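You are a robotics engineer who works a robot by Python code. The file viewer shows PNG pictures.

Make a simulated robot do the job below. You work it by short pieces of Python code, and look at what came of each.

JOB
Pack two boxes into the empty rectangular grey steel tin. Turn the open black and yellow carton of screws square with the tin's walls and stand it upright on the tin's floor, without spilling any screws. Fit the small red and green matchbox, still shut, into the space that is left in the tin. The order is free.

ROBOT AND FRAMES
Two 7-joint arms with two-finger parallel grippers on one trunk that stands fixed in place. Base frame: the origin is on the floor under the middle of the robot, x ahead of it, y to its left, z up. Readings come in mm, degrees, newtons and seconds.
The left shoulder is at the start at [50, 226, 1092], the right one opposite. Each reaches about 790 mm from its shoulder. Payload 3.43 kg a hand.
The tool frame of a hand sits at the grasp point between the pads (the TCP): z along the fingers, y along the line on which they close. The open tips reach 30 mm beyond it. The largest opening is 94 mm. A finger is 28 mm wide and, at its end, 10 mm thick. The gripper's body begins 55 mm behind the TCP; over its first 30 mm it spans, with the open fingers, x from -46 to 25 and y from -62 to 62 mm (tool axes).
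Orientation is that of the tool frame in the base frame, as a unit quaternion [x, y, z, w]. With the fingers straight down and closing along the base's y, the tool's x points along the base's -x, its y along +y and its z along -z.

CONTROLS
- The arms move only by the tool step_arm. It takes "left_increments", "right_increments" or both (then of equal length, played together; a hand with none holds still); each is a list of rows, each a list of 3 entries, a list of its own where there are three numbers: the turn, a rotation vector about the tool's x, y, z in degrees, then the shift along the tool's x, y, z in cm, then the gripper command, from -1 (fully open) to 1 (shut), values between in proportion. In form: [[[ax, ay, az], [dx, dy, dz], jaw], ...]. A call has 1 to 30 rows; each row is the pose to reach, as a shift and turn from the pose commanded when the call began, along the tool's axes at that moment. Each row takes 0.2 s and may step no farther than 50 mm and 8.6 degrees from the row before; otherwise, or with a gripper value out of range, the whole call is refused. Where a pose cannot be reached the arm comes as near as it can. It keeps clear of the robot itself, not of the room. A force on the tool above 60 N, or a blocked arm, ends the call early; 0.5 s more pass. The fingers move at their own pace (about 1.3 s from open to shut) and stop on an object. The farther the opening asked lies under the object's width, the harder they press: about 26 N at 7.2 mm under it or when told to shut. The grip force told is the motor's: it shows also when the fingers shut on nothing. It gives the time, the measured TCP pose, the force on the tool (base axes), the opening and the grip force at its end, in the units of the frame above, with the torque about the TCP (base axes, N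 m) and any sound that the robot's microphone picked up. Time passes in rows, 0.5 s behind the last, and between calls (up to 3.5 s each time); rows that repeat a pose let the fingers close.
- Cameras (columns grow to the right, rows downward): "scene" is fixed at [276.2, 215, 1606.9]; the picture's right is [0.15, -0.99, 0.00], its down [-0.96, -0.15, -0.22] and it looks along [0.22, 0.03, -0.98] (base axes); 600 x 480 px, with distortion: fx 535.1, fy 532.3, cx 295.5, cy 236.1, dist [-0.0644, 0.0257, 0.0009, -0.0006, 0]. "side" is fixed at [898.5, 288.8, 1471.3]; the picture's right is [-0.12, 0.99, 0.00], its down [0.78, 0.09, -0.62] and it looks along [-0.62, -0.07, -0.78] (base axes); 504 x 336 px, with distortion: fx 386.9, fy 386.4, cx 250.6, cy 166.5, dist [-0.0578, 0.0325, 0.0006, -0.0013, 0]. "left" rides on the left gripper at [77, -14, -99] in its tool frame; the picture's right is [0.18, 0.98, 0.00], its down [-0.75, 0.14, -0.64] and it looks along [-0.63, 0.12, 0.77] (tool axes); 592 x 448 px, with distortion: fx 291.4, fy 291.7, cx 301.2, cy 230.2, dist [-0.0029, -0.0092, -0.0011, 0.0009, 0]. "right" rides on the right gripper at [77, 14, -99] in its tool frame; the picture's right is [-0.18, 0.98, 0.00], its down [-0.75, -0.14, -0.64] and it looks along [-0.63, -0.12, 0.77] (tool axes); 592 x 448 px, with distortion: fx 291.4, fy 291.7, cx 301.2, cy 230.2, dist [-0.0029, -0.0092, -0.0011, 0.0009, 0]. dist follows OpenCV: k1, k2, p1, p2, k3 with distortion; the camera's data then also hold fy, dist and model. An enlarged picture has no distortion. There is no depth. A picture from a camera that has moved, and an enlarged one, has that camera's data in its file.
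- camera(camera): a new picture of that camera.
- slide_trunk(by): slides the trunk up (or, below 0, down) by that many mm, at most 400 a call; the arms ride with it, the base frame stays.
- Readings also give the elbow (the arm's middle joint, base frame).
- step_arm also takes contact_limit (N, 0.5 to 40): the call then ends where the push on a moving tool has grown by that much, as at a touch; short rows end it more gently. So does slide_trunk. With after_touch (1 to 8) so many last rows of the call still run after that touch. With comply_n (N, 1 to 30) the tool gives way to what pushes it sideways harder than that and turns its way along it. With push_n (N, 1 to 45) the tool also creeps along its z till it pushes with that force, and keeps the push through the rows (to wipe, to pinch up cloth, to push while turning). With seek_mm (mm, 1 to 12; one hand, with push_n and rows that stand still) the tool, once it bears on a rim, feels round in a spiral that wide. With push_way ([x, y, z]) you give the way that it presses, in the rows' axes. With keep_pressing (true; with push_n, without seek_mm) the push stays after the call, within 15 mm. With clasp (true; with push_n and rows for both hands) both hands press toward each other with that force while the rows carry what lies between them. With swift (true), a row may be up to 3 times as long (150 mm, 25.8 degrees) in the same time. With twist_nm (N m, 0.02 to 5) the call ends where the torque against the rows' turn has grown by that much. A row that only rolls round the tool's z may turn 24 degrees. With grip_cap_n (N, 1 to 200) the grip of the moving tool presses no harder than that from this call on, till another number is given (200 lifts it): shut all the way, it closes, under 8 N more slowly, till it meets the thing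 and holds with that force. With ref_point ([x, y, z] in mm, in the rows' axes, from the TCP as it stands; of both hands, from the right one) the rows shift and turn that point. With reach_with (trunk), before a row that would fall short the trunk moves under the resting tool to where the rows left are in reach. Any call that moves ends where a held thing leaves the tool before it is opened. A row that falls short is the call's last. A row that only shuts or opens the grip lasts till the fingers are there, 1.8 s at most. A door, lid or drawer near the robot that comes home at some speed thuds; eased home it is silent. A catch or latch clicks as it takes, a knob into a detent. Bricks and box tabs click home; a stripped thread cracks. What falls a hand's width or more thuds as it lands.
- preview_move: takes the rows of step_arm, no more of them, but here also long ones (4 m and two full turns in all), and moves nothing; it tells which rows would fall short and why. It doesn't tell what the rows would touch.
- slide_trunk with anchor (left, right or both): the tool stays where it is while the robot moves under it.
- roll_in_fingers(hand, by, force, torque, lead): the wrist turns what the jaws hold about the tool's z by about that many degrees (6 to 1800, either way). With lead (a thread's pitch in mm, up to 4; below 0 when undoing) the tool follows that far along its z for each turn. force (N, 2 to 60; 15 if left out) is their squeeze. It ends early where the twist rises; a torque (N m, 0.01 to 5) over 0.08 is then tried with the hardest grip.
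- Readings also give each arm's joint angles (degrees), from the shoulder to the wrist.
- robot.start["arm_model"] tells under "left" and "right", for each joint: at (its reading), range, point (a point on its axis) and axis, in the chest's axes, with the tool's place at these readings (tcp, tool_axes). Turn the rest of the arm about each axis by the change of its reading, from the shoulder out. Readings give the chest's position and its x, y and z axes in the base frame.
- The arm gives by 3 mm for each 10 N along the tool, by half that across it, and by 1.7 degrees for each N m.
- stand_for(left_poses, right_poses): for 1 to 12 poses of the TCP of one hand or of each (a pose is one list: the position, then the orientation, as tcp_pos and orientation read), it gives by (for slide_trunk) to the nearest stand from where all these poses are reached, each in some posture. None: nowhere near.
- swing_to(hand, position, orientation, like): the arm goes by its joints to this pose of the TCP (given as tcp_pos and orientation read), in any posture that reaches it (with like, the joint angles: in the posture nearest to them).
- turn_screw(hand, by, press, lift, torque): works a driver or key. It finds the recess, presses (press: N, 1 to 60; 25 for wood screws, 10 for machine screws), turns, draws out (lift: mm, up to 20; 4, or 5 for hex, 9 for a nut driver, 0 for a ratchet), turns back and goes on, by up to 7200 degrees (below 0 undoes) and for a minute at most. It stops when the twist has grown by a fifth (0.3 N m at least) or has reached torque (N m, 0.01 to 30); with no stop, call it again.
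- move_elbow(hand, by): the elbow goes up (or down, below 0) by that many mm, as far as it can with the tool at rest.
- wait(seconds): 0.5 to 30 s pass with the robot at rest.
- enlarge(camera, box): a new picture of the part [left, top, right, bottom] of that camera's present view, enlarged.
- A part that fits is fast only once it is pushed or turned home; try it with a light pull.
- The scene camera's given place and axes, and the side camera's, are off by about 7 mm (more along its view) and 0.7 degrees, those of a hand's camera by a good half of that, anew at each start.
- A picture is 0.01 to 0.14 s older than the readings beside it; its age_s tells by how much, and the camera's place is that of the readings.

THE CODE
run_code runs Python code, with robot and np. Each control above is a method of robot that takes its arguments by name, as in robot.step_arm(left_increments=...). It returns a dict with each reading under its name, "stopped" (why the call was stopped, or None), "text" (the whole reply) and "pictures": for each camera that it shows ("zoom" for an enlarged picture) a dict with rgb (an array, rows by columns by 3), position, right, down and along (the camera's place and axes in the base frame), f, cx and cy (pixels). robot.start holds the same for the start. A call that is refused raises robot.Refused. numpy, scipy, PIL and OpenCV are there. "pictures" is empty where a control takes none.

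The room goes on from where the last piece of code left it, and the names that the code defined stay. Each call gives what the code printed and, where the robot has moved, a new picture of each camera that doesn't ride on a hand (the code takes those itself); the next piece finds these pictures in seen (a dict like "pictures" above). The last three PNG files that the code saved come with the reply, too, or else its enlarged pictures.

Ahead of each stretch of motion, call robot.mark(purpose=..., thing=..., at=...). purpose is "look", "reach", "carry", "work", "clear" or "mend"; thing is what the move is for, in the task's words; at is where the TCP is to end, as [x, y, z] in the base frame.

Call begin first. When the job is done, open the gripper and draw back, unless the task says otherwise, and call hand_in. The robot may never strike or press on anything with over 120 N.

Request:
begin()

```text
The code runs in /workdir/runs/start0.
time: 0.0
left_tcp_pos: [294.4, 370.6, 1021.7]
left_orientation: [0.0, 1.0, 0.0, 0.0]
left_force: [-1.1, -0.4, 0.2]
left_moment: [0.04, 0.03, -0.01]
left_opening: 94.1
left_grasp_force: 0.0
left_joint angles: [19.9, 104.8, -1.8, 125.9, 112.3, -96.3, 34.3]
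left_elbow: [40.3, 517.3, 1171.1]
right_tcp_pos: [407.7, 40.6, 1015.6]
right_orientation: [0.001, 1.0, 0.0, 0.0]
right_force: [0.4, 0.0, 0.2]
right_moment: [-0.03, 0.0, -0.03]
right_opening: 93.8
right_grasp_force: 0.0
right_joint angles: [94.4, 5.6, -74.0, 87.3, -86.3, 106.6, -97.1]
right_elbow: [353.4, -235.7, 1119.1]
trunk travel left (down, up): [-120.0, 147.0]
chest position: [-0.6, 0.3, 1092.1]
chest axes: [[1.0, 0.0, 0.0], [0.0, 1.0, 0.0], [0.0, 0.0, 1.0]]
at 0 s; pictures: scene, side
```

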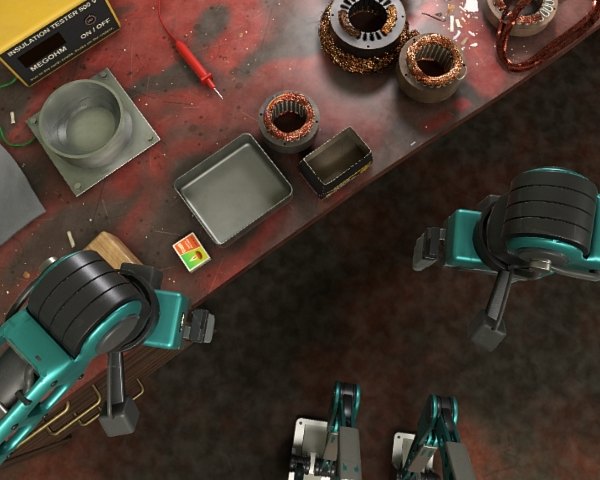

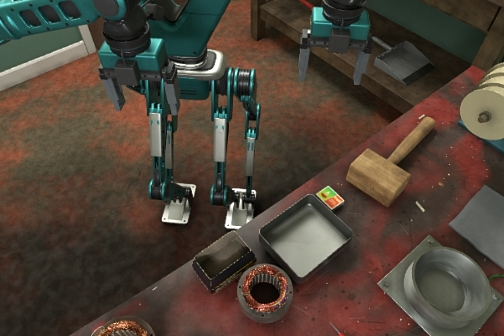

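```python
import cv2
from PIL import Image
print(robot.start.keys())
for k,v in robot.start['pictures'].items():
    print(k,{a:b for a,b in v.items() if a!='rgb'})
print(robot.start['arm_model'])
z1=robot.enlarge(camera='scene',box=[160,90,390,280])
z2=robot.enlarge(camera='side',box=[180,175,370,330])
for z in (z1,z2):
    v=z['pictures']['zoom'];print(v['rgb'].shape,{a:b for a,b in v.items() if a!='rgb'})
```

```text
dict_keys(['stopped', 'text', 'time', 'left_tcp_pos', 'left_orientation', 'left_force', 'left_moment', 'left_opening', 'left_grasp_force', 'left_joint angles', 'left_elbow', 'right_tcp_pos', 'right_orientation', 'right_force', 'right_moment', 'right_opening', 'right_grasp_force', 'right_joint angles', 'right_elbow', 'trunk travel left (down, up)', 'chest position', 'chest axes', 'pictures', 'arm_model'])
scene {'position': array([ 276.2,  215. , 1606.9]), 'right': array([ 0.1498, -0.9887,  0.    ]), 'down': array([-0.9642, -0.1461, -0.2213]), 'along': array([ 0.2188,  0.0331, -0.9752]), 'f': 535.1, 'cx': 295.5, 'cy': 236.1, 'fy': 532.3, 'dist': array([-0.0644,  0.0257,  0.0009, -0.0006,  0.    ]), 'model': 'radial', 'age_s': 0.039}
right {'position': array([ 330.1,   54.4, 1114.4]), 'right': array([1.847e-01, 9.828e-01, 9.000e-04]), 'down': array([ 0.7536, -0.1421,  0.6419]), 'along': array([ 0.631 , -0.1179, -0.7668]), 'f': 291.4, 'cx': 301.2, 'cy': 230.2, 'fy': 291.7, 'dist': array([-0.0029, -0.0092, -0.0011,  0.0009,  0.    ]), 'model': 'radial', 'age_s': 0.024}
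left {'position': array([ 216. ,  354.8, 1120.3]), 'right': array([-1.824e-01,  9.832e-01,  3.000e-04]), 'down': array([0.7539, 0.1397, 0.6419]), 'along': array([ 0.6311,  0.1173, -0.7668]), 'f': 291.4, 'cx': 301.2, 'cy': 230.2, 'fy': 291.7, 'dist': array([-0.0029, -0.0092, -0.0011,  0.0009,  0.    ]), 'model': 'radial', 'age_s': 0.053}
side {'position': array([ 898.5,  288.8, 1471.3]), 'right': array([-0.116 ,  0.9933,  0.    ]), 'down': array([ 0.7787,  0.0909, -0.6208]), 'along': array([-0.6166, -0.072 , -0.784 ]), 'f': 386.9, 'cx': 250.6, 'cy': 166.5, 'fy': 386.4, 'dist': array([-0.0578,  0.0325,  0.0006, -0.0013,  0.    ]), 'model': 'radial', 'age_s': 0.036}
{'left': {'at': [19.88, 104.84, -1.85, 125.9, 112.3, -96.33, 34.3], 'range': [[-66.0, 170.0], [-23.0, 147.0], [-147.0, 147.0], [2.0, 144.0], [-164.0, 164.0], [-115.0, 115.0], [-172.0, 172.0]], 'point': [[50.0, 161.2, 0.0], [50.0, 225.6, 0.0], [42.1, 313.7, 21.9], [42.6, 519.5, 79.4], [129.5, 482.5, 97.3], [293.7, 370.5, 119.4], [293.7, 370.5, 64.4]], 'axis': [[0.0, -1.0, 0.0], [0.9404, 0.0, 0.3401], [0.0871, -0.9667, -0.2408], [0.2983, 0.2559, -0.9195], [-0.821, 0.5602, -0.1104], [-0.5636, -0.826, 0.0], [-0.0001, 0.0, 1.0]], 'slides': [False, False, False, False, False, False, False], 'tcp': [293.7, 370.5, -70.6], 'tool_axes': [[-1.0, 0.0001, -0.0001], [0.0001, 1.0, 0.0], [0.0001, 0.0, -1.0]]}, 'right': {'at': [94.37, 5.57, -74.01, 87.28, -86.27, 106.56, -97.14], 'range': [[-66.0, 170.0], [-23.0, 147.0], [-147.0, 147.0], [2.0, 144.0], [-164.0, 164.0], [-115.0, 115.0], [-172.0, 172.0]], 'point': [[50.0, -161.2, 0.0], [50.0, -225.6, 0.0], [140.4, -234.5, 6.9], [352.9, -236.0, 28.7], [383.9, -149.3, 56.7], [407.7, 40.8, 113.7], [407.7, 40.8, 58.7]], 'axis': [[0.0, -1.0, 0.0], [0.0762, 0.0, -0.9971], [0.9924, -0.0971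, 0.0759], [-0.0999, -0.2741, 0.9565], [0.119, 0.9511, 0.285], [-0.9923, 0.1242, -0.0001], [0.0001, 0.0, -1.0]], 'slides': [False, False, False, False, False, False, False], 'tcp': [407.7, 40.8, -76.3], 'tool_axes': [[-1.0, 0.0, -0.0001], [0.0, 1.0, 0.0], [0.0001, 0.0, -1.0]]}}
(479, 600, 3) {'position': array([ 276.2,  215. , 1606.9]), 'right': array([ 0.1498, -0.9887,  0.    ]), 'down': array([-0.9642, -0.1461, -0.2213]), 'along': array([ 0.2188,  0.0331, -0.9752]), 'f': 1330.2, 'cx': 351.4, 'cy': 368.5, 'age_s': 0.039}
(332, 504, 3) {'position': array([ 898.5,  288.8, 1471.3]), 'right': array([-0.116 ,  0.9933,  0.    ]), 'down': array([ 0.7787,  0.0909, -0.6208]), 'along': array([-0.6166, -0.072 , -0.784 ]), 'f': 815.0, 'cx': 199.2, 'cy': -18.0, 'age_s': 0.036}
at 0 s; pictures: 002_zoom.png, 003_zoom.png
```

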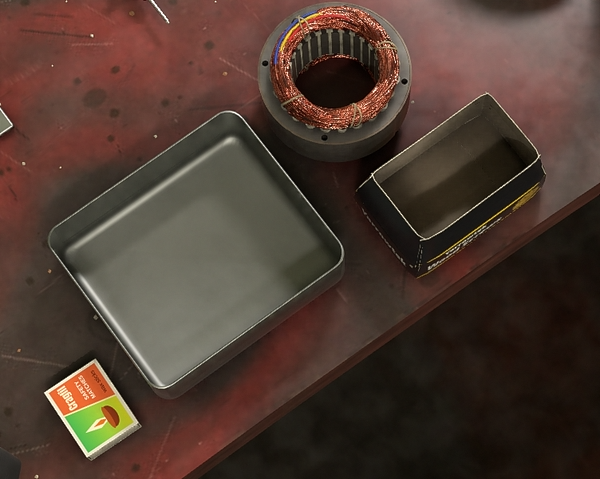

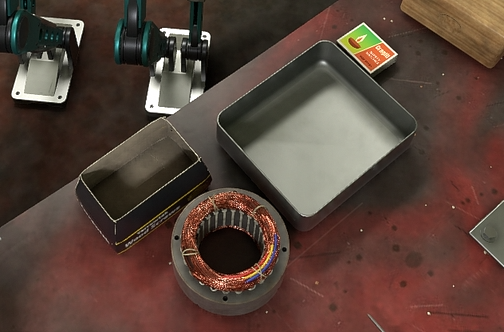

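```python
Z={}
def zoom(name,cam,box):
    r=robot.enlarge(camera=cam,box=box); Z[name]=r['pictures']['zoom']; return Z[name]
zoom('sc_carton','scene',[290,118,385,205])
zoom('sd_carton','side',[184,222,270,300])
zoom('sc_match','scene',[160,222,225,282])
for k in Z: print(k,Z[k]['rgb'].shape,Z[k]['f'],Z[k]['cx'],Z[k]['cy'])
```

```text
sc_carton (479, 600, 3) 2906.2 70.4 648.6
sd_carton (332, 504, 3) 1626.6 351.6 -234.1
sc_match (479, 600, 3) 4229.0 1116.5 112.6
at 0 s; pictures: 004_zoom.png, 005_zoom.png, 006_zoom.png
```

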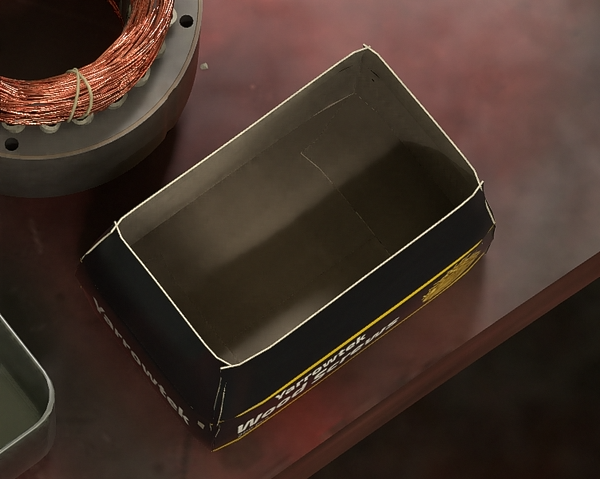

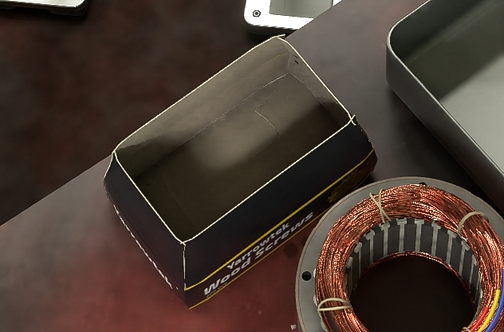

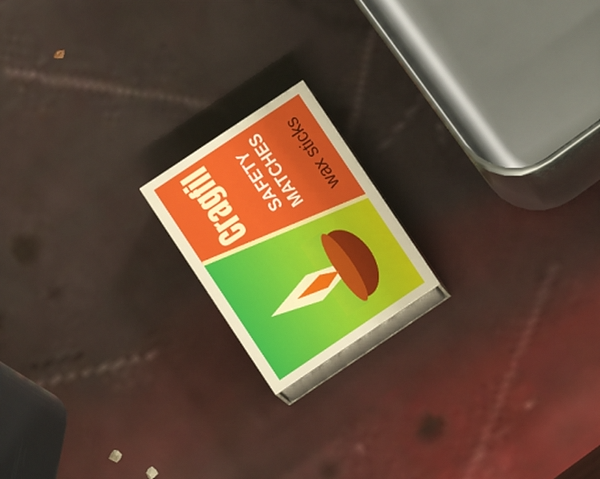

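```python
L0=robot.camera(camera='left')['pictures']['left'];R0=robot.camera(camera='right')['pictures']['right']
Image.fromarray(L0['rgb']).save('l0.png');Image.fromarray(R0['rgb']).save('r0.png')
```

```text
at 0 s; pictures: l0.png, r0.png
```

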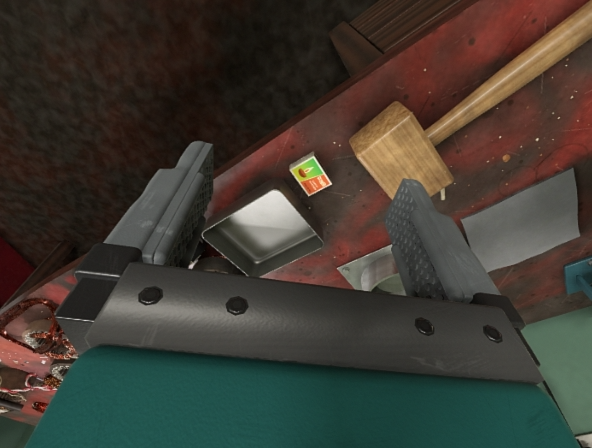

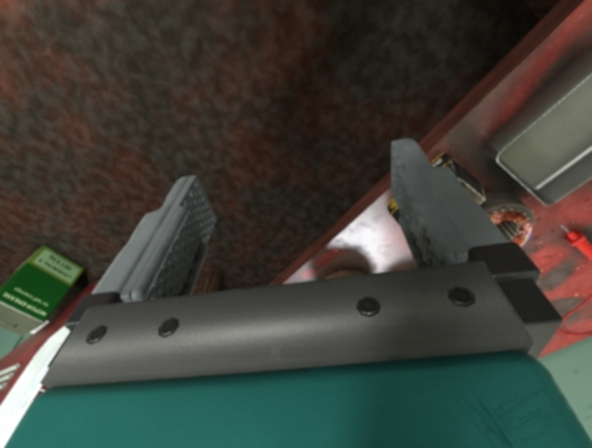

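```python
def ray(p,uv):
    u,v=uv
    if 'dist' in p:
        K=np.array([[p['f'],0,p['cx']],[0,p.get('fy',p['f']),p['cy']],[0,0,1]])
        x,y=cv2.undistortPoints(np.array([[[u,v]]],float),K,np.array(p['dist']))[0,0]
    else: x,y=(u-p['cx'])/p['f'],(v-p['cy'])/p['f']
    d=np.array(p['along'])+x*np.array(p['right'])+y*np.array(p['down'])
    return np.array(p['position'],float),d/np.linalg.norm(d)
def tri(*obs):
    A=np.zeros((3,3));b=np.zeros(3);rs=[ray(p,uv) for p,uv in obs]
    for o,d in rs:
        M=np.eye(3)-np.outer(d,d);A+=M;b+=M@o
    X=np.linalg.solve(A,b)
    return X,[np.linalg.norm(np.cross(X-o,d)) for o,d in rs]
def atz(p,uv,z):
    o,d=ray(p,uv);return o+d*(z-o[2])/d[2]
def proj(p,X):
    q=np.array(X,float)-p['position'];c=np.array([q@p['right'],q@p['down'],q@p['along']])
    if 'dist' in p:
        K=np.array([[p['f'],0,p['cx']],[0,p.get('fy',p['f']),p['cy']],[0,0,1]])
        return cv2.projectPoints(c[None],np.zeros(3),np.zeros(3),K,np.array(p['dist']))[0][0,0]
    return np.array([p['cx']+p['f']*c[0]/c[2],p['cy']+p['f']*c[1]/c[2]])
np.set_printoptions(precision=1,suppress=True)
for n,a,b in [('A',(367,46),(185,244)),('B',(483,183),(113,152)),('C',(223,367),(283,36)),('D',(117,222),(355,118))]:
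    print(n,tri((Z['sc_carton'],a),(Z['sd_carton'],b)))
zoom('sc_tin','scene',[165,125,300,252])
zoom('sd_tin','side',[250,187,360,288])
zoom('sd_match','side',[305,175,360,220])
```

```text
A (array([644.4, 186.2, 817.3]), [np.float64(3.1023457968664463), np.float64(3.1023457968664583)])
B (array([607.3, 147.7, 816.8]), [np.float64(3.2353132221519965), np.float64(3.2353132221519587)])
C (array([541.7, 213.4, 814.8]), [np.float64(2.2904551846459573), np.float64(2.290455184646002)])
D (array([579.7, 250.2, 817.5]), [np.float64(2.8292091793751473), np.float64(2.829209179375194)])
at 0 s; pictures: 009_zoom.png, 010_zoom.png, 011_zoom.png
```

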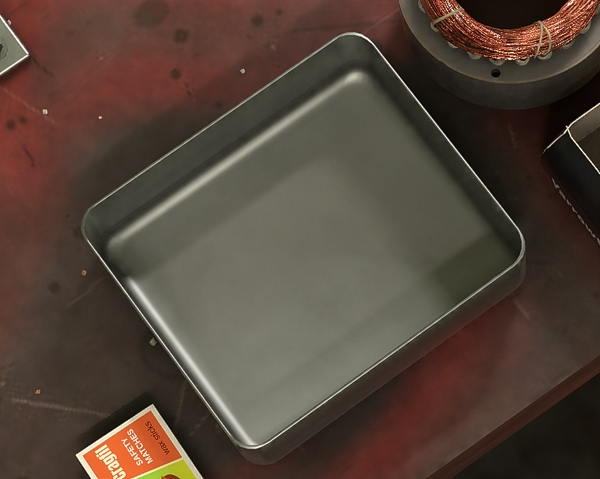

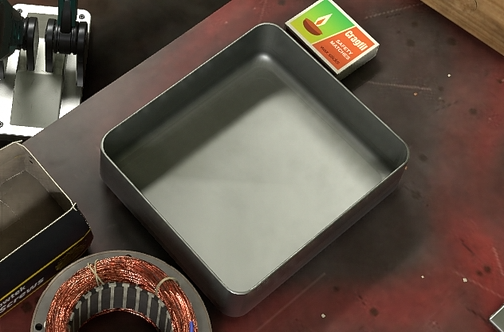

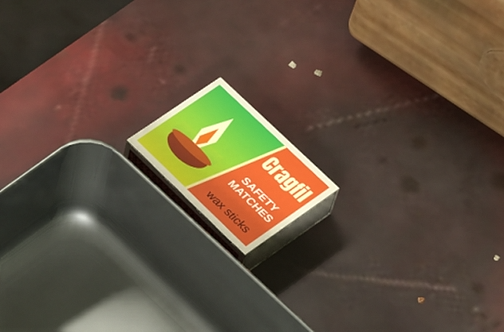

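```python
for n,a,b in [('M1',(302,80),(246,254)),('M2',(440,281),(127,140)),('M3',(276,394),(220,77)),('M4',(139,189),(339,188))]:
    print(n,tri((Z['sc_match'],a),(Z['sd_match'],b)))
zoom('l_match','left',[270,140,355,205])
zoom('l_tin','left',[190,175,335,285])
zoom('r_all','right',[380,60,592,260])
```

```text
M1 (array([445.3, 408.5, 772.8]), [np.float64(0.9697952081064604), np.float64(0.9697952081065894)])
M2 (array([408.8, 373.6, 772.2]), [np.float64(1.2469910810147897), np.float64(1.2469910810147626)])
M3 (array([381.6, 401.7, 771.1]), [np.float64(1.0492884805415577), np.float64(1.049288480541668)])
M4 (array([418.4, 436.5, 771.8]), [np.float64(0.643586165793979), np.float64(0.6435861657939287)])
at 0 s; pictures: 012_zoom.png, 013_zoom.png, 014_zoom.png
```

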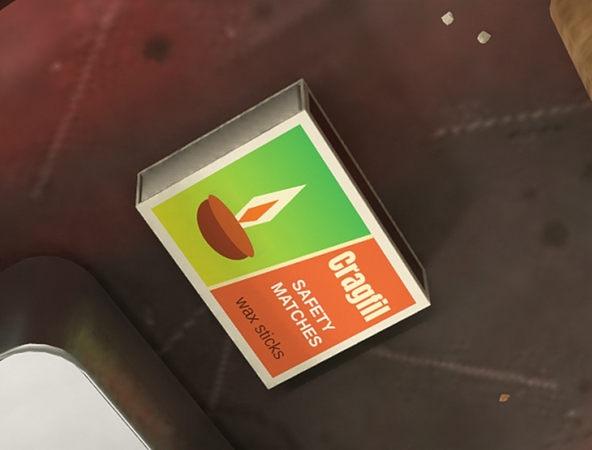

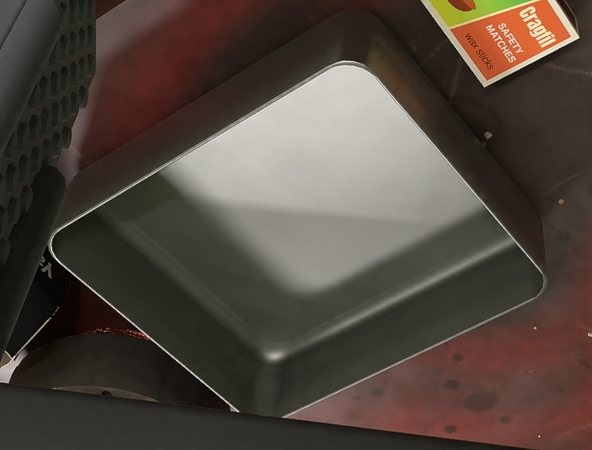

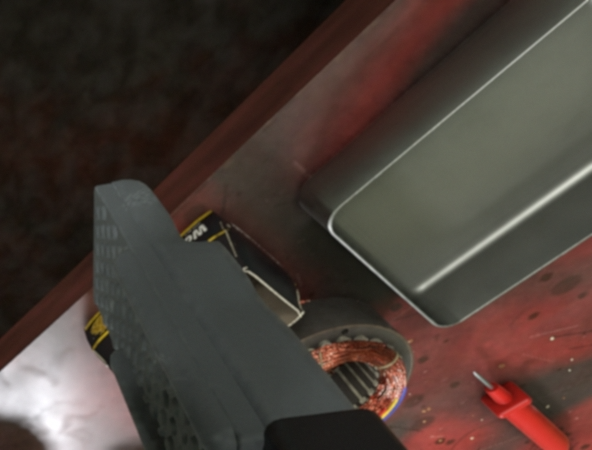

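```python
zoom('sc_stator','scene',[205,75,335,165])
zoom('sd_stator','side',[225,255,325,330])
zoom('l_mallet','left',[335,90,480,215])
```

```text
at 0 s; pictures: 015_zoom.png, 016_zoom.png, 017_zoom.png
```

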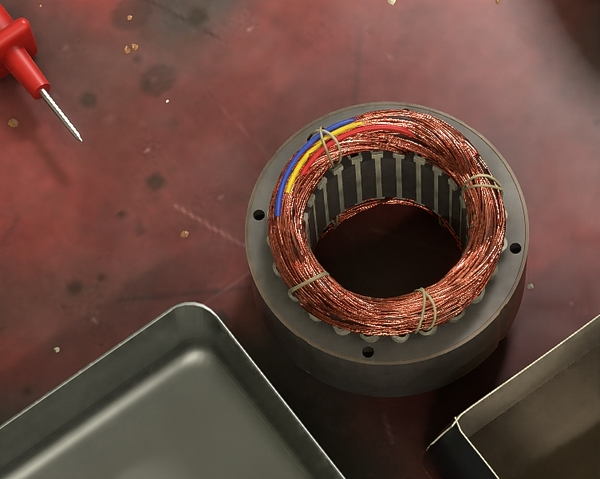

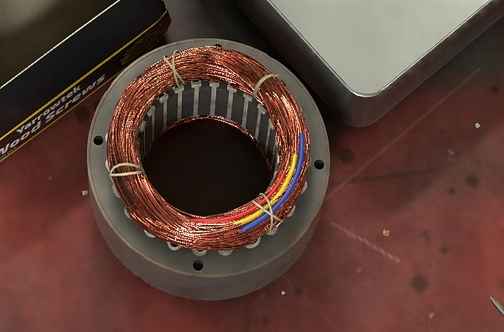

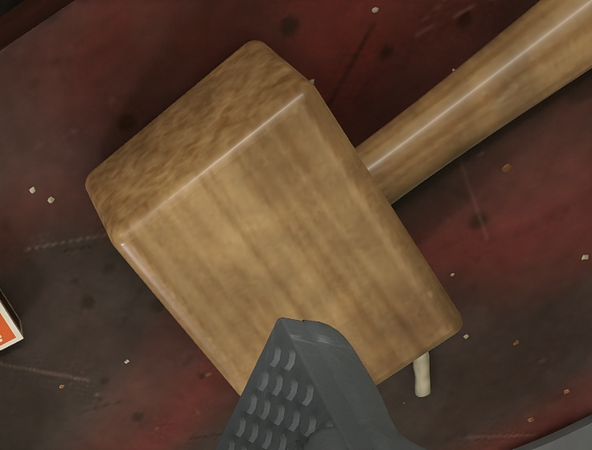

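```python
from scipy.optimize import least_squares
from scipy.spatial.transform import Rotation as Rot
from scipy.ndimage import map_coordinates
def ridge(name,a,b,n=12,w=4):
    g=Z[name]['rgb'].astype(float).mean(2);a=np.array(a,float);b=np.array(b,float)
    t=(b-a)/np.linalg.norm(b-a);nn=np.array([-t[1],t[0]]);out=[]
    s=np.arange(-w,w+.01,.25)
    for f in np.linspace(.05,.95,n):
        c=a+(b-a)*f;pr=0
        for k in range(-3,4):
            def sm(o): 
                P=c+k*t+(s+o)[:,None]*nn;return map_coordinates(g,[P[:,1],P[:,0]],order=1,mode='nearest')
            pr=pr+sm(0)-np.maximum(sm(2),sm(-2))
        out.append(c+nn*s[np.argmax(pr)])
    return np.array(out)
edges={('sc_tin','far'):((95,205),(335,39)),('sc_tin','right'):((372,44),(520,232)),('sc_tin','near'):((515,263),(265,444)),('sc_tin','left'):((234,441),(86,238)),
('sd_tin','near'):((107,136),(252,27)),('sd_tin','left'):((285,27),(404,141)),('sd_tin','far'):((402,167),(252,289)),('sd_tin','right'):((226,289),(105,157)),
('l_tin','near'):((58,232),(332,65)),('l_tin','left'):((372,71),(540,268)),('l_tin','far'):((535,297),(285,417)),('l_tin','right'):((55,258),(238,411)),
('r_all','near'):((338,208),(585,3)),('r_all','right'):((333,233),(432,321)),('r_all','far'):((458,321),(590,236))}
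EP={k:ridge(k[0],*v) for k,v in edges.items()}
pts={'A':[('sc_carton',(367,46)),('sd_carton',(185,244))],'B':[('sc_carton',(483,183)),('sd_carton',(113,152))],
'C':[('sc_carton',(223,367)),('sd_carton',(283,36)),('r_all',(246,269))],'D':[('sc_carton',(117,222)),('sd_carton',(355,118)),('r_all',(302,313))],
'M1':[('sc_match',(302,80)),('sd_match',(246,254)),('l_match',(269,389))],'M2':[('sc_match',(440,281)),('sd_match',(127,140)),('l_match',(135,207))],
'M3':[('sc_match',(276,394)),('sd_match',(220,77)),('l_match',(305,110))],'M4':[('sc_match',(139,189)),('sd_match',(339,188)),('l_match',(431,304))],
'M2b':[('sc_match',(451,297)),('l_match',(138,173))],'M3b':[('sc_match',(290,405)),('l_match',(303,79))],'M4b':[('sd_match',(331,212)),('l_match',(425,268))],
'w1':[('sc_match',(115,456)),('sd_match',(318,73)),('l_match',(484,37))],'w2':[('sc_match',(152,472)),('sd_match',(292,64)),('l_match',(447,18))],
'o1':[('sc_match',(59,54)),('sd_match',(421,300)),('l_match',(504,398))],
'h1':[('sc_stator',(259,215)),('sd_stator',(319,164))],'h2':[('sc_stator',(515,248)),('sd_stator',(98,140))],
'o2':[('sc_stator',(185,234)),('sd_stator',(386,233))],'w3':[('sc_stator',(530,286)),('sd_stator',(85,193))],
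'tip':[('sc_stator',(81,141)),('sd_stator',(490,297)),('r_all',(473,372))],
'o3':[('sc_tin',(84,273)),('l_tin',(561,201))],'w4':[('sc_tin',(153,341)),('l_tin',(488,135))]}
cams=['sc','sd','l','r']
def corr(p,c):
    # c: translation (camera axes), rotvec deg (camera axes)
    M=np.array([p['right'],p['down'],p['along']]).T
    M2=M@Rot.from_rotvec(np.radians(c[3:])).as_matrix()
    q=dict(p);q['position']=np.array(p['position'])+M@c[:3];q['right'],q['down'],q['along']=M2.T;return q
table=['M2b','M3b','M4b','w1','w2','o1','o2','w3','o3','w4']
def solve():
    names=list(pts)
    X0=np.array([tri(*[(Z[n],uv) for n,uv in pts[k]])[0] for k in names])
    def res(x):
        C=dict(zip(cams,x[:24].reshape(4,6)));T=x[24:31];X=x[31:].reshape(-1,3);r=[]
        P={n:corr(Z[n],C[n.split('_')[0]]) for n in Z}
        for c in cams:
            sg=np.array([3.5,3.5,6,.4,.4,.4])*(1 if c in('sc','sd') else .55);r+=list(C[c]/sg)
        for k,Xk in zip(names,X):
            for n,uv in pts[k]: r+=list((proj(P[n],Xk)-uv)/(2 if n.startswith('r_') else 1.2))
            if k in table: r.append((Xk[2]-T[6]-(0 if k[0]=='M' else 1))/.7)
        cx,cy,zr,th,Lh,Wh,_=T;u=np.array([np.cos(np.radians(th)),np.sin(np.radians(th)),0]);v=np.array([-u[1],u[0],0])
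        for (n,e),E in EP.items():
            nn,h={'far':(u,Wh),'near':(-u,Wh),'left':(v,Lh),'right':(-v,Lh)}[e]
            for uv in E: r.append(((atz(P[n],uv,zr)-[cx,cy,zr])@nn-h)/.8)
        return np.array(r)
    s=least_squares(res,np.r_[np.zeros(24),[510,330,800,44,75,65,758],X0.ravel()],loss='soft_l1')
    cov=np.linalg.inv(s.jac.T@s.jac);sd=np.sqrt(np.diag(cov))
    C=dict(zip(cams,s.x[:24].reshape(4,6)));X=dict(zip(names,s.x[31:].reshape(-1,3)))
    print('cost',s.cost,len(s.fun),np.abs(s.fun).max())
    for c in C: print(c,np.round(C[c],2).tolist())
    print('tin',s.x[24:31],sd[24:31])
    for k in X: print(k,X[k])
    return C,s.x[24:31],X
C,T,X=solve()
PC=lambda n: corr(Z[n],C[n.split('_')[0]])
for n,uv in [('sc_carton',(213,451)),('sc_carton',(485,255)),('sc_carton',(495,225)),('sc_carton',(80,262)),('sc_carton',(92,310)),('sd_carton',(187,309)),('sd_carton',(105,185)),('sd_carton',(113,215)),('sd_carton',(377,160))]:
    print(n,uv,atz(PC(n),uv,T[6]))
```

```text
cost 32.45517532842141 318 3.8114204456152656
sc [-0.24, 2.14, 10.87, -0.12, -0.07, 0.75]
sd [-2.56, 1.98, -7.74, -0.06, -0.02, 0.53]
l [-0.69, -0.09, -6.15, -0.22, 0.12, -0.27]
r [1.8, -0.09, 0.21, 0.1, -0.03, -0.03]
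tin [520.9 352.1 789.8  44.9  74.3  64.2 748.3] [2.8 2.1 3.9 0.2 0.7 0.6 4.3]
A [643.7 181.9 802.8]
B [605.6 143.5 803.5]
C [539.9 211.1 803.7]
D [578.6 247.4 804.8]
M1 [445.5 408.6 763.2]
M2 [408.4 373.7 763.1]
M3 [381.6 402.3 762.9]
M4 [418.9 437.2 762.8]
M2b [408.  373.8 748.7]
M3b [381.8 402.4 748.5]
M4b [418.6 437.1 748.8]
w1 [366.5 435.3 749.1]
w2 [364.1 427.2 749.2]
o1 [447.  462.5 749.2]
h1 [648.7 327.  793.8]
h2 [648.4 235.4 794. ]
o2 [658.5 359.5 748.9]
w3 [655.2 229.2 748.9]
tip [684.3 401.5 761.2]
o3 [502.6 452.5 749.3]
w4 [476.  416.6 749.2]
sc_carton (213, 451) [531.4 210.5 748.3]
sc_carton (485, 255) [605.1 135.4 748.3]
sc_carton (495, 225) [615.3 133.4 748.3]
sc_carton (80, 262) [585.9 258.7 748.3]
sc_carton (92, 310) [571.  253.  748.3]
sd_carton (187, 309) [652.3 180.  748.3]
sd_carton (105, 185) [597.9 131.2 748.3]
sd_carton (113, 215) [612.2 137.9 748.3]
sd_carton (377, 160) [571.6 258.2 748.3]
at 0 s; pictures: none, as the robot has not moved
```

```python
def bright(rgb,g=0.5,s=2):
    im=(255*(rgb/255.)**g).astype(np.uint8);return cv2.resize(im,None,fx=s,fy=s,interpolation=cv2.INTER_CUBIC)
Image.fromarray(bright(Z['sc_carton']['rgb'])).save('a.png')
Image.fromarray(bright(Z['sd_carton']['rgb'])).save('b.png')
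zoom('r_carton','right',[385,140,505,230])
Image.fromarray(bright(Z['r_carton']['rgb'])).save('c.png')
```

```text
at 0 s; pictures: a.png, b.png, c.png
```

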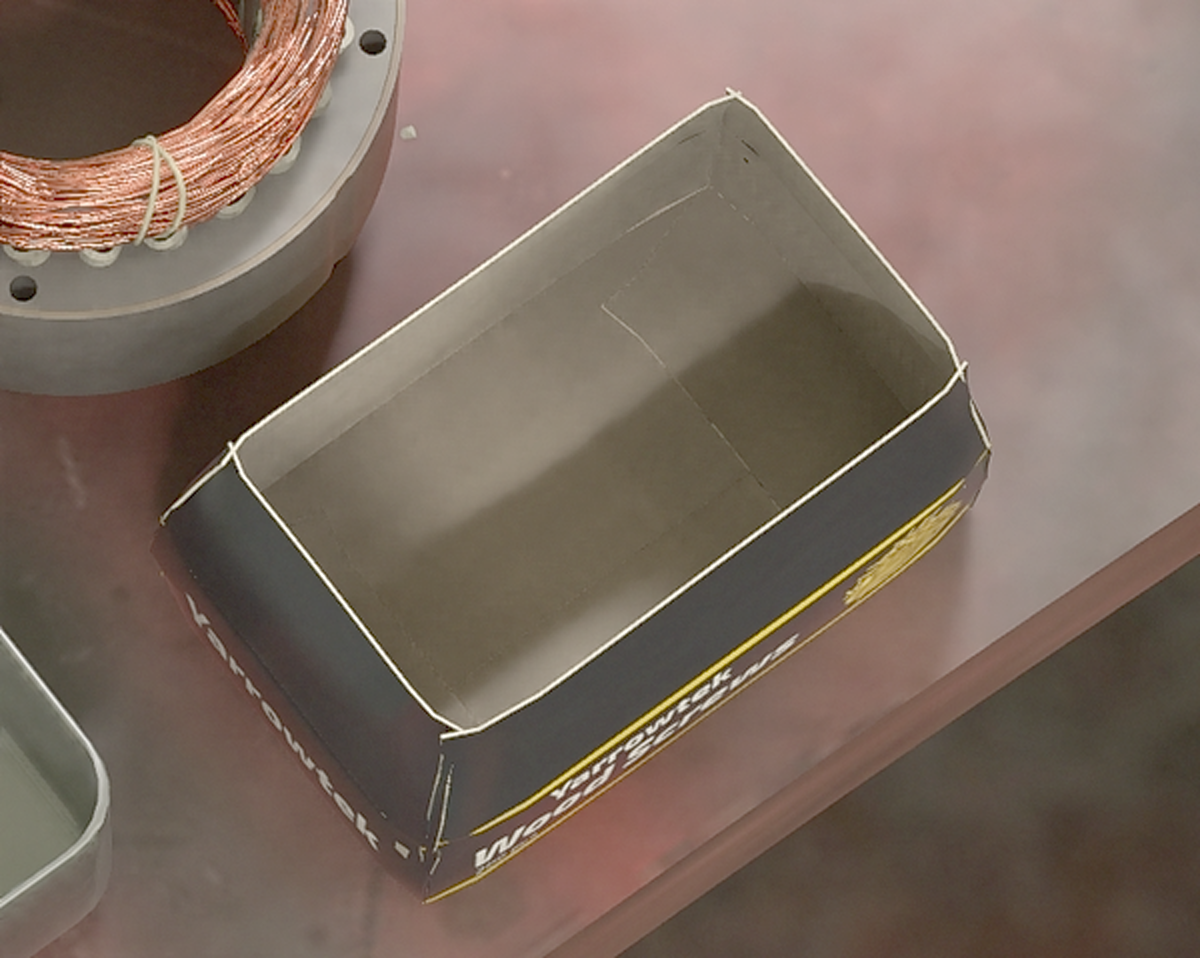

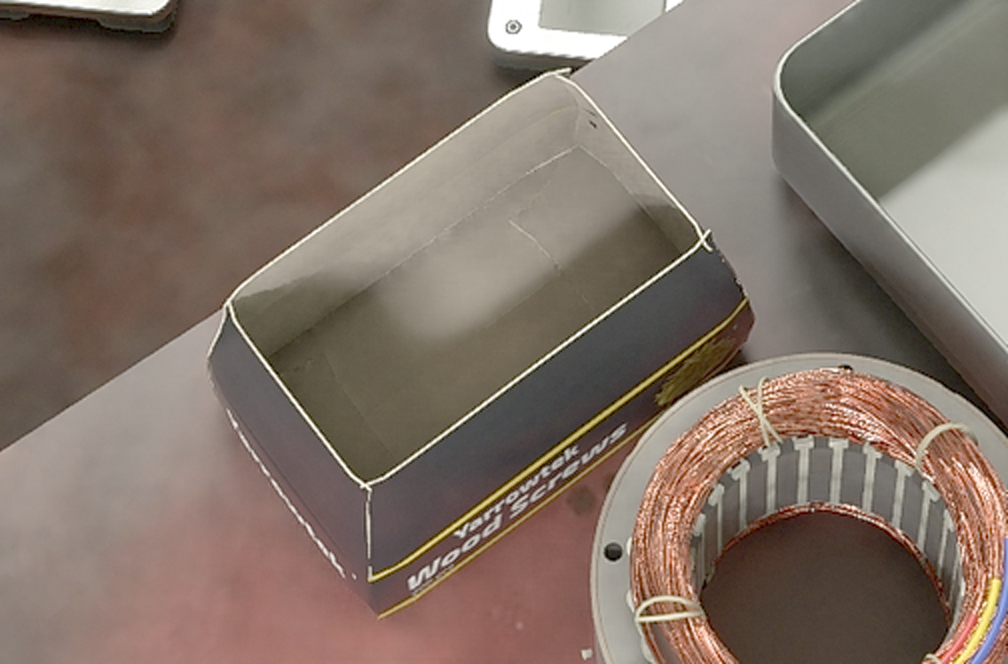

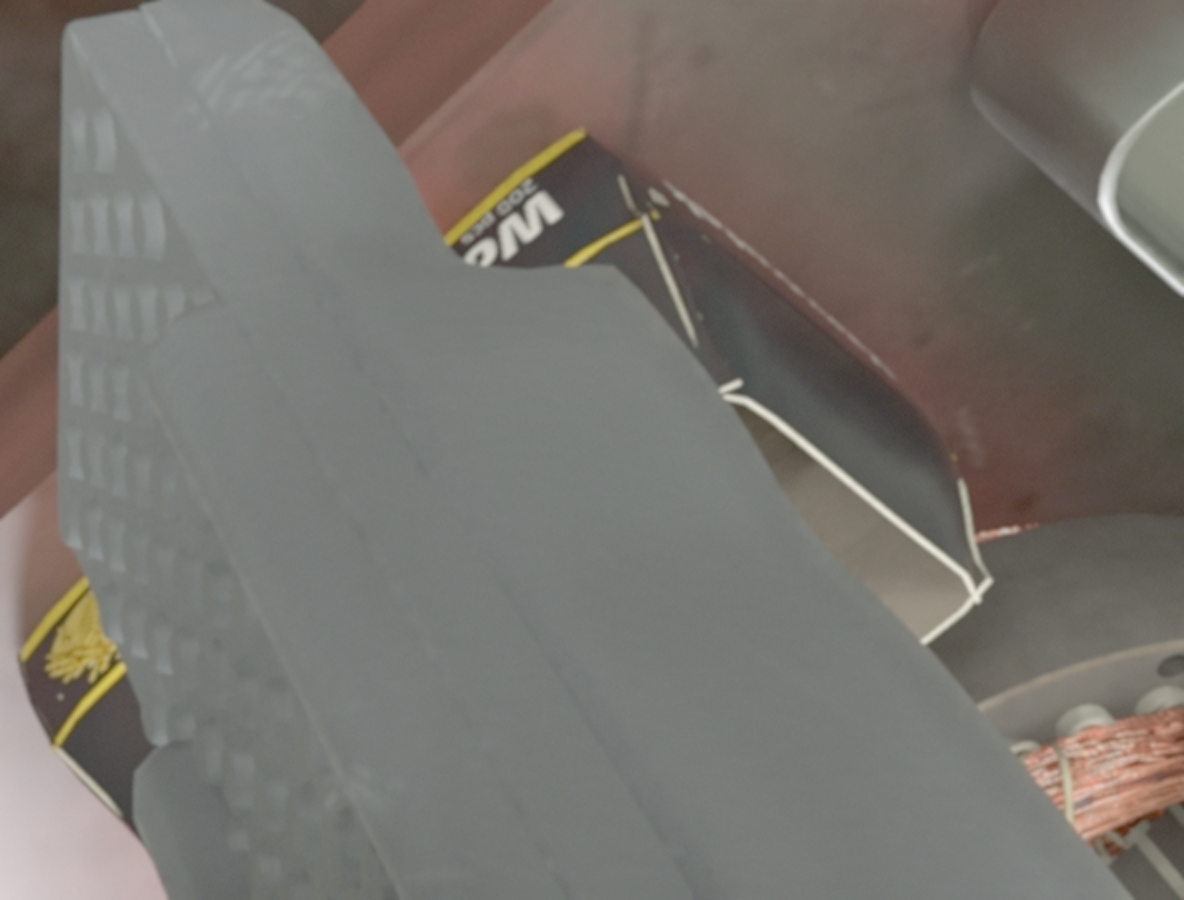

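```python
h=lambda u,v:((u-.5)/2,(v-.5)/2)
pts['C']=pts['C'][:2]+[('r_carton',h(724,393))];pts['D']=pts['D'][:2]+[('r_carton',h(977,597))]
pts['Cb']=[('sc_carton',h(426,903)),('r_carton',h(585,130))]
pts['Bb']=[('sc_carton',h(968,507)),('r_carton',h(21,657))]
C,T,X=solve()
for n,o in {'Dm':[('sc_carton',h(155,540)),('sd_carton',h(748,300)),('r_carton',h(955,457))],'Cm':[('sc_carton',h(432,850)),('r_carton',h(657,214))],'Bm':[('sc_carton',h(990,452)),('sd_carton',h(208,365)),('r_carton',h(57,745))]}.items():
    print(n,tri(*[(PC(a),b) for a,b in o]))
print(atz(PC('sd_carton'),h(370,580),774),atz(PC('sd_carton'),h(380,617),T[6]))
```

```text
cost 32.72413876953368 326 3.828111422546794
sc [0.33, 1.8, 10.19, -0.13, -0.11, 0.72]
sd [-2.8, 2.18, -8.66, -0.07, -0.02, 0.47]
l [-0.67, -0.02, -6.35, -0.22, 0.15, -0.3]
r [2.19, -0.29, -0.04, 0.03, -0.07, -0.06]
tin [521.1 352.3 789.6  44.9  74.3  64.3 748. ] [2.9 2.2 3.9 0.2 0.7 0.6 4.3]
A [644.2 182.  802.5]
B [606.1 143.5 803.1]
C [540.5 210.9 803.4]
D [579.  247.4 804.3]
M1 [445.6 408.9 763. ]
M2 [408.5 373.9 762.8]
M3 [381.6 402.5 762.7]
M4 [419.  437.4 762.6]
M2b [408.1 373.9 748.5]
M3b [381.8 402.6 748.3]
M4b [418.6 437.4 748.6]
w1 [366.5 435.5 748.9]
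w2 [364.2 427.4 749. ]
o1 [447.  462.8 748.9]
h1 [649.1 327.3 793.5]
h2 [648.9 235.6 793.7]
o2 [658.9 359.8 748.6]
w3 [655.7 229.4 748.6]
tip [684.7 401.9 760.9]
o3 [502.8 452.8 749. ]
w4 [476.2 416.8 748.9]
Cb [529.7 210.7 754.3]
Bb [603.8 136.5 753.8]
Dm (array([577.2, 258. , 772.3]), [np.float64(2.185913744742888), np.float64(1.2371766407240703), np.float64(1.6840313978315626)])
Cm (array([530.6, 211. , 777.6]), [np.float64(0.3043232940593387), np.float64(0.30432329405941927)])
Bm (array([606.7, 136.3, 772.1]), [np.float64(0.97223388007914), np.float64(1.1122465959013759), np.float64(1.4461301151167134)])
[653.7 181.5 774. ] [652.5 181.3 748. ]
at 0 s; pictures: none, as the robot has not moved
```

```python
zoom('sd_lhand','side',[280,15,390,95])
zoom('sc_lhand','scene',[165,285,235,365])
zoom('l_f1','left',[60,130,250,290])
zoom('l_f2','left',[360,165,540,320])
Image.fromarray(bright(Z['sd_lhand']['rgb'],.7)).save('a.png')
Image.fromarray(bright(Z['sc_lhand']['rgb'],.7,1)).save('b.png')
Image.fromarray(np.hstack([Z['l_f1']['rgb'],Z['l_f2']['rgb']])).save('c.png')
for uv in [(246,235),(528,235),(385,102),(385,370)]: print(atz(PC('sc_stator'),uv,793.6))
```

```text
[640.9 330.6 793.6]
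[654.5 231.8 793.6]
[698.4 289.1 793.6]
[597.3 274.7 793.6]
at 0 s; pictures: a.png, b.png, c.png
```

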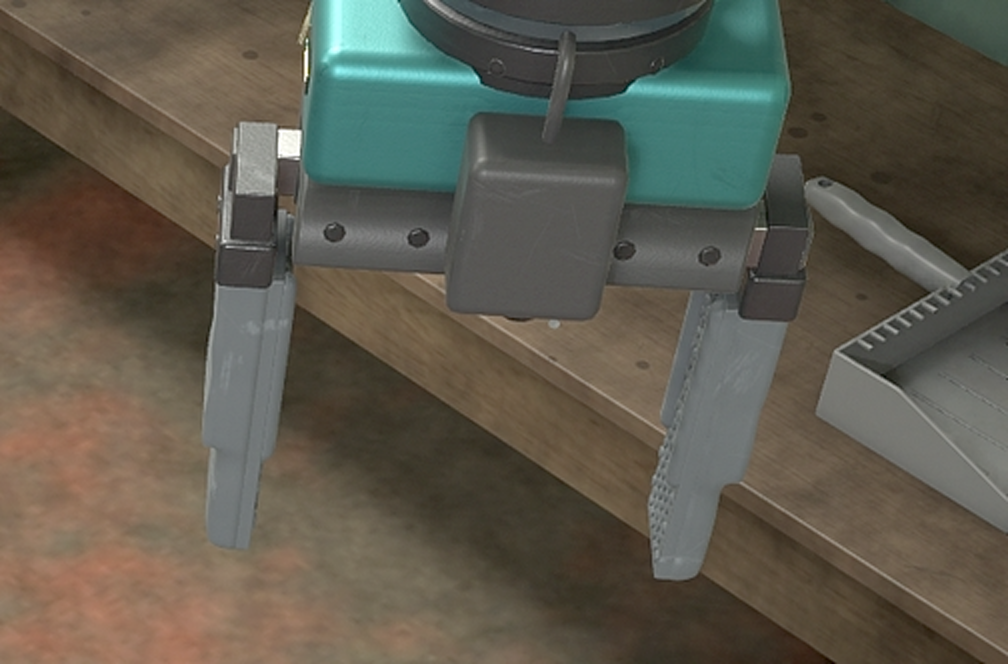

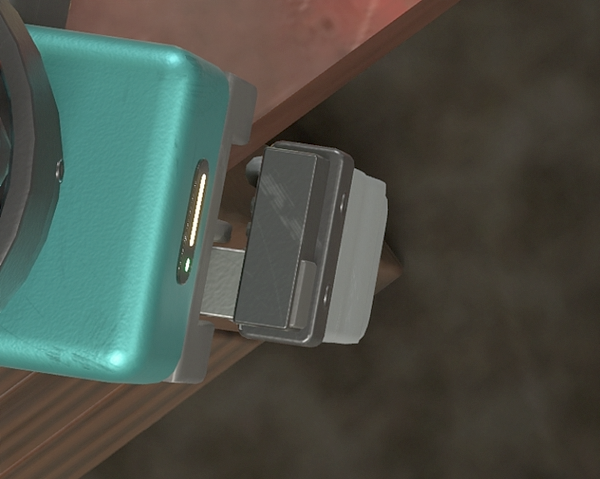

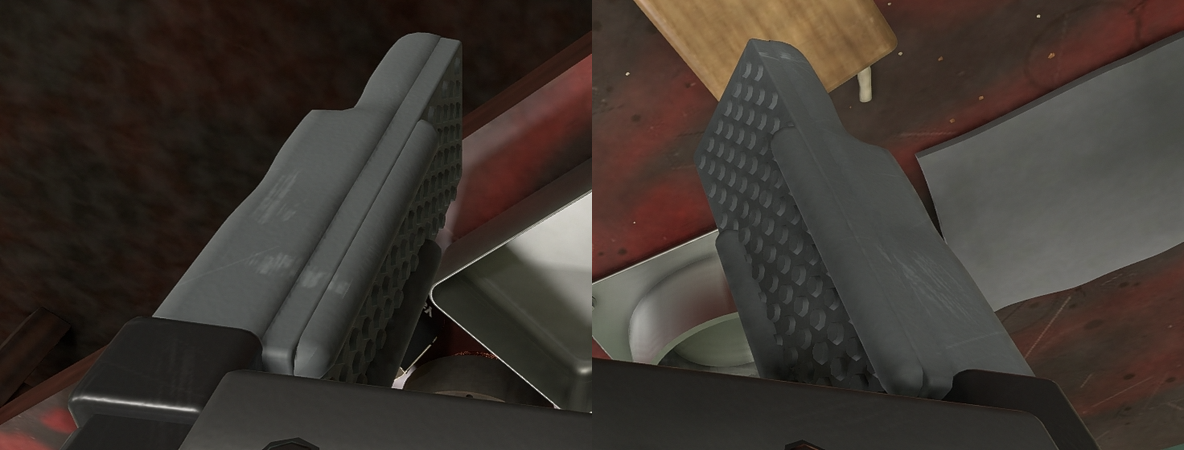

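```python
S=robot.start
def pose(r,hand='left'): return np.array(r[hand+'_tcp_pos'],float),Rot.from_quat(r[hand+'_orientation'])
p0,R0_=pose(S)
def on_tool_plane(p,uv,ax,val,P=p0,R=R0_):
    o,d=ray(p,uv);o=R.inv().apply(o-P);d=R.inv().apply(d);return o+d*(val-o[ax])/d[ax]
for uv in [(461,41),(440,36),(405,35),(355,108),(312,111),(275,165),(160,316),(435,130),(420,120),(330,365),(295,350)]:
    print('f1',uv,on_tool_plane(Z['l_f1'],uv,0,14))
for uv in [(752,39),(795,47),(843,130),(890,150),(1028,372),(775,135)]:
    print('f2',uv,on_tool_plane(Z['l_f2'],(uv[0]-592,uv[1]),0,14))
for uv in [(208,545),(248,549),(210,448),(203,443),(275,455),(215,288),(655,578),(697,578),(722,487),(744,483),(785,322)]:
    print('sd',uv,on_tool_plane(PC('sd_lhand'),h(*uv),0,-14),on_tool_plane(Z['sd_lhand'],h(*uv),0,-14))
def down(yaw):  # yaw of the tool's y in the base frame
    return Rot.from_euler('z',yaw-90,degrees=True)*Rot.from_quat([0,1,0,0])
ps=[[603,185,795,*down(44.6).as_quat()],[603,185,880,*down(44.6).as_quat()],[536,337,797,*down(134.9).as_quat()],[413,405,782,*down(133.3).as_quat()],[490,383,784,*down(44.9).as_quat()]]
print(robot.stand_for(left_poses=[[float(a) for a in p] for p in ps])['text'])
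```

```text
f1 (461, 41) [ 14.  -46.6  34.3]
f1 (440, 36) [ 14.  -50.3  34.8]
f1 (405, 35) [ 14.  -55.6  32.9]
f1 (355, 108) [ 14.  -55.5   7.3]
f1 (312, 111) [ 14.  -60.5   4.7]
f1 (275, 165) [ 14.  -60.   -9.4]
f1 (160, 316) [ 14.  -59.9 -38. ]
f1 (435, 130) [ 14.  -43.6   4.8]
f1 (420, 120) [ 14.  -46.2   6.9]
f1 (330, 365) [ 14.  -42.2 -41.7]
f1 (295, 350) [ 14.  -46.  -40.3]
f2 (752, 39) [14.  49.4 32.3]
f2 (795, 47) [14.  57.4 32.1]
f2 (843, 130) [14. 57.  7.]
f2 (890, 150) [14.  63.4  3.4]
f2 (1028, 372) [ 14.   62.5 -38.5]
f2 (775, 135) [14.  44.5  2.6]
sd (208, 545) [-14.  -58.   25.6] [-14.  -57.6  23.1]
sd (248, 549) [-14.  -48.4  26. ] [-14.  -48.2  23.4]
sd (210, 448) [-14.  -60.1  -2.5] [-14.  -59.9  -4.5]
sd (203, 443) [-14.  -61.9  -3.8] [-14.  -61.6  -5.8]
sd (275, 455) [-14.  -45.   -1.7] [-14.  -45.   -3.9]
sd (215, 288) [-14.  -63.  -45.4] [-14.  -63.  -46.7]
sd (655, 578) [-14.   47.5  26.5] [-14.   46.2  23. ]
sd (697, 578) [-14.   57.1  25.7] [-14.   55.7  22.1]
sd (722, 487) [-14.   57.1  -0.8] [-14.   55.5  -4. ]
sd (744, 483) [-14.   61.7  -2.3] [-14.   60.1  -5.5]
sd (785, 322) [-14.   60.8 -45.5] [-14.   58.9 -48. ]
by: -100.0
at 0 s; pictures: scene, side
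```

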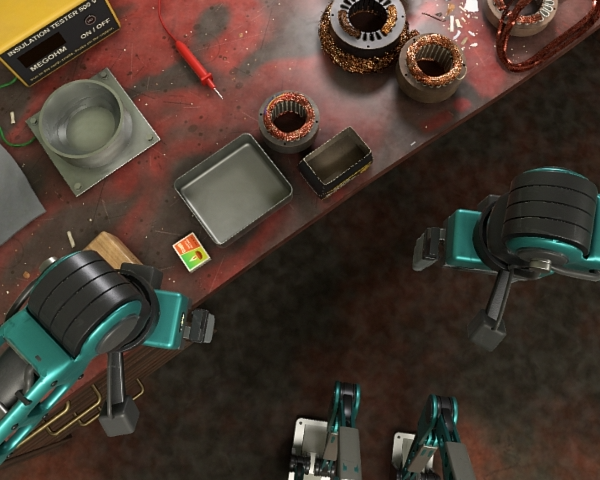

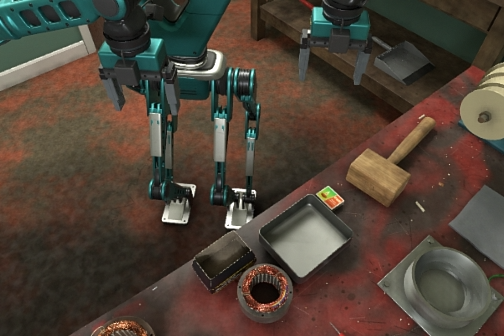

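```python
zoom('l_t1','left',[160,130,250,210]);zoom('l_t2','left',[365,170,455,250])
zoom('r_t1','right',[150,165,250,255]);zoom('r_t2','right',[360,128,460,218])
zoom('sd_rhand','side',[90,55,195,125])
Image.fromarray(bright(np.hstack([Z['l_t1']['rgb'],Z['l_t2']['rgb']]),.7,1)).save('a.png')
Image.fromarray(bright(np.hstack([Z['r_t1']['rgb'],Z['r_t2']['rgb']]),.7,1)).save('b.png')
Image.fromarray(bright(Z['sd_rhand']['rgb'],.7,2)).save('c.png')
cur=[p0.copy(),down(90)]
def row(P,R,jaw,base=None):
    b=base or cur
    return [[float(a) for a in np.degrees((b[1].inv()*R).as_rotvec())],[float(a) for a in b[1].inv().apply(np.array(P,float)-b[0])/10],float(jaw)]
jaw=lambda w: 1-2*w/94.
W=[([603,185,880],44.6),([603,185,795],44.6),([603,185,870],44.6),([536,337,870],134.9),([536,337,797],134.9),([536,337,860],134.9),([413,405,860],133.3),([413,405,782],133.3),([413,405,850],133.3),([490,383,850],44.9),([490,383,784],44.9)]
print(robot.preview_move(left_increments=[row(p,down(y),0) for p,y in W])['text'])
```

```text
left hand would fall short: row 1, 2, 3, 4, 5 (row 1: joint 1, 2 at its end (1 is at the shoulder); short by 86.0 mm and 10.0 degrees; another posture of the arm reaches the last pose; with reach_with the robot looks for a place from which the rows are in reach)
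at 0 s; pictures: scene, side, a.png, b.png, c.png
```

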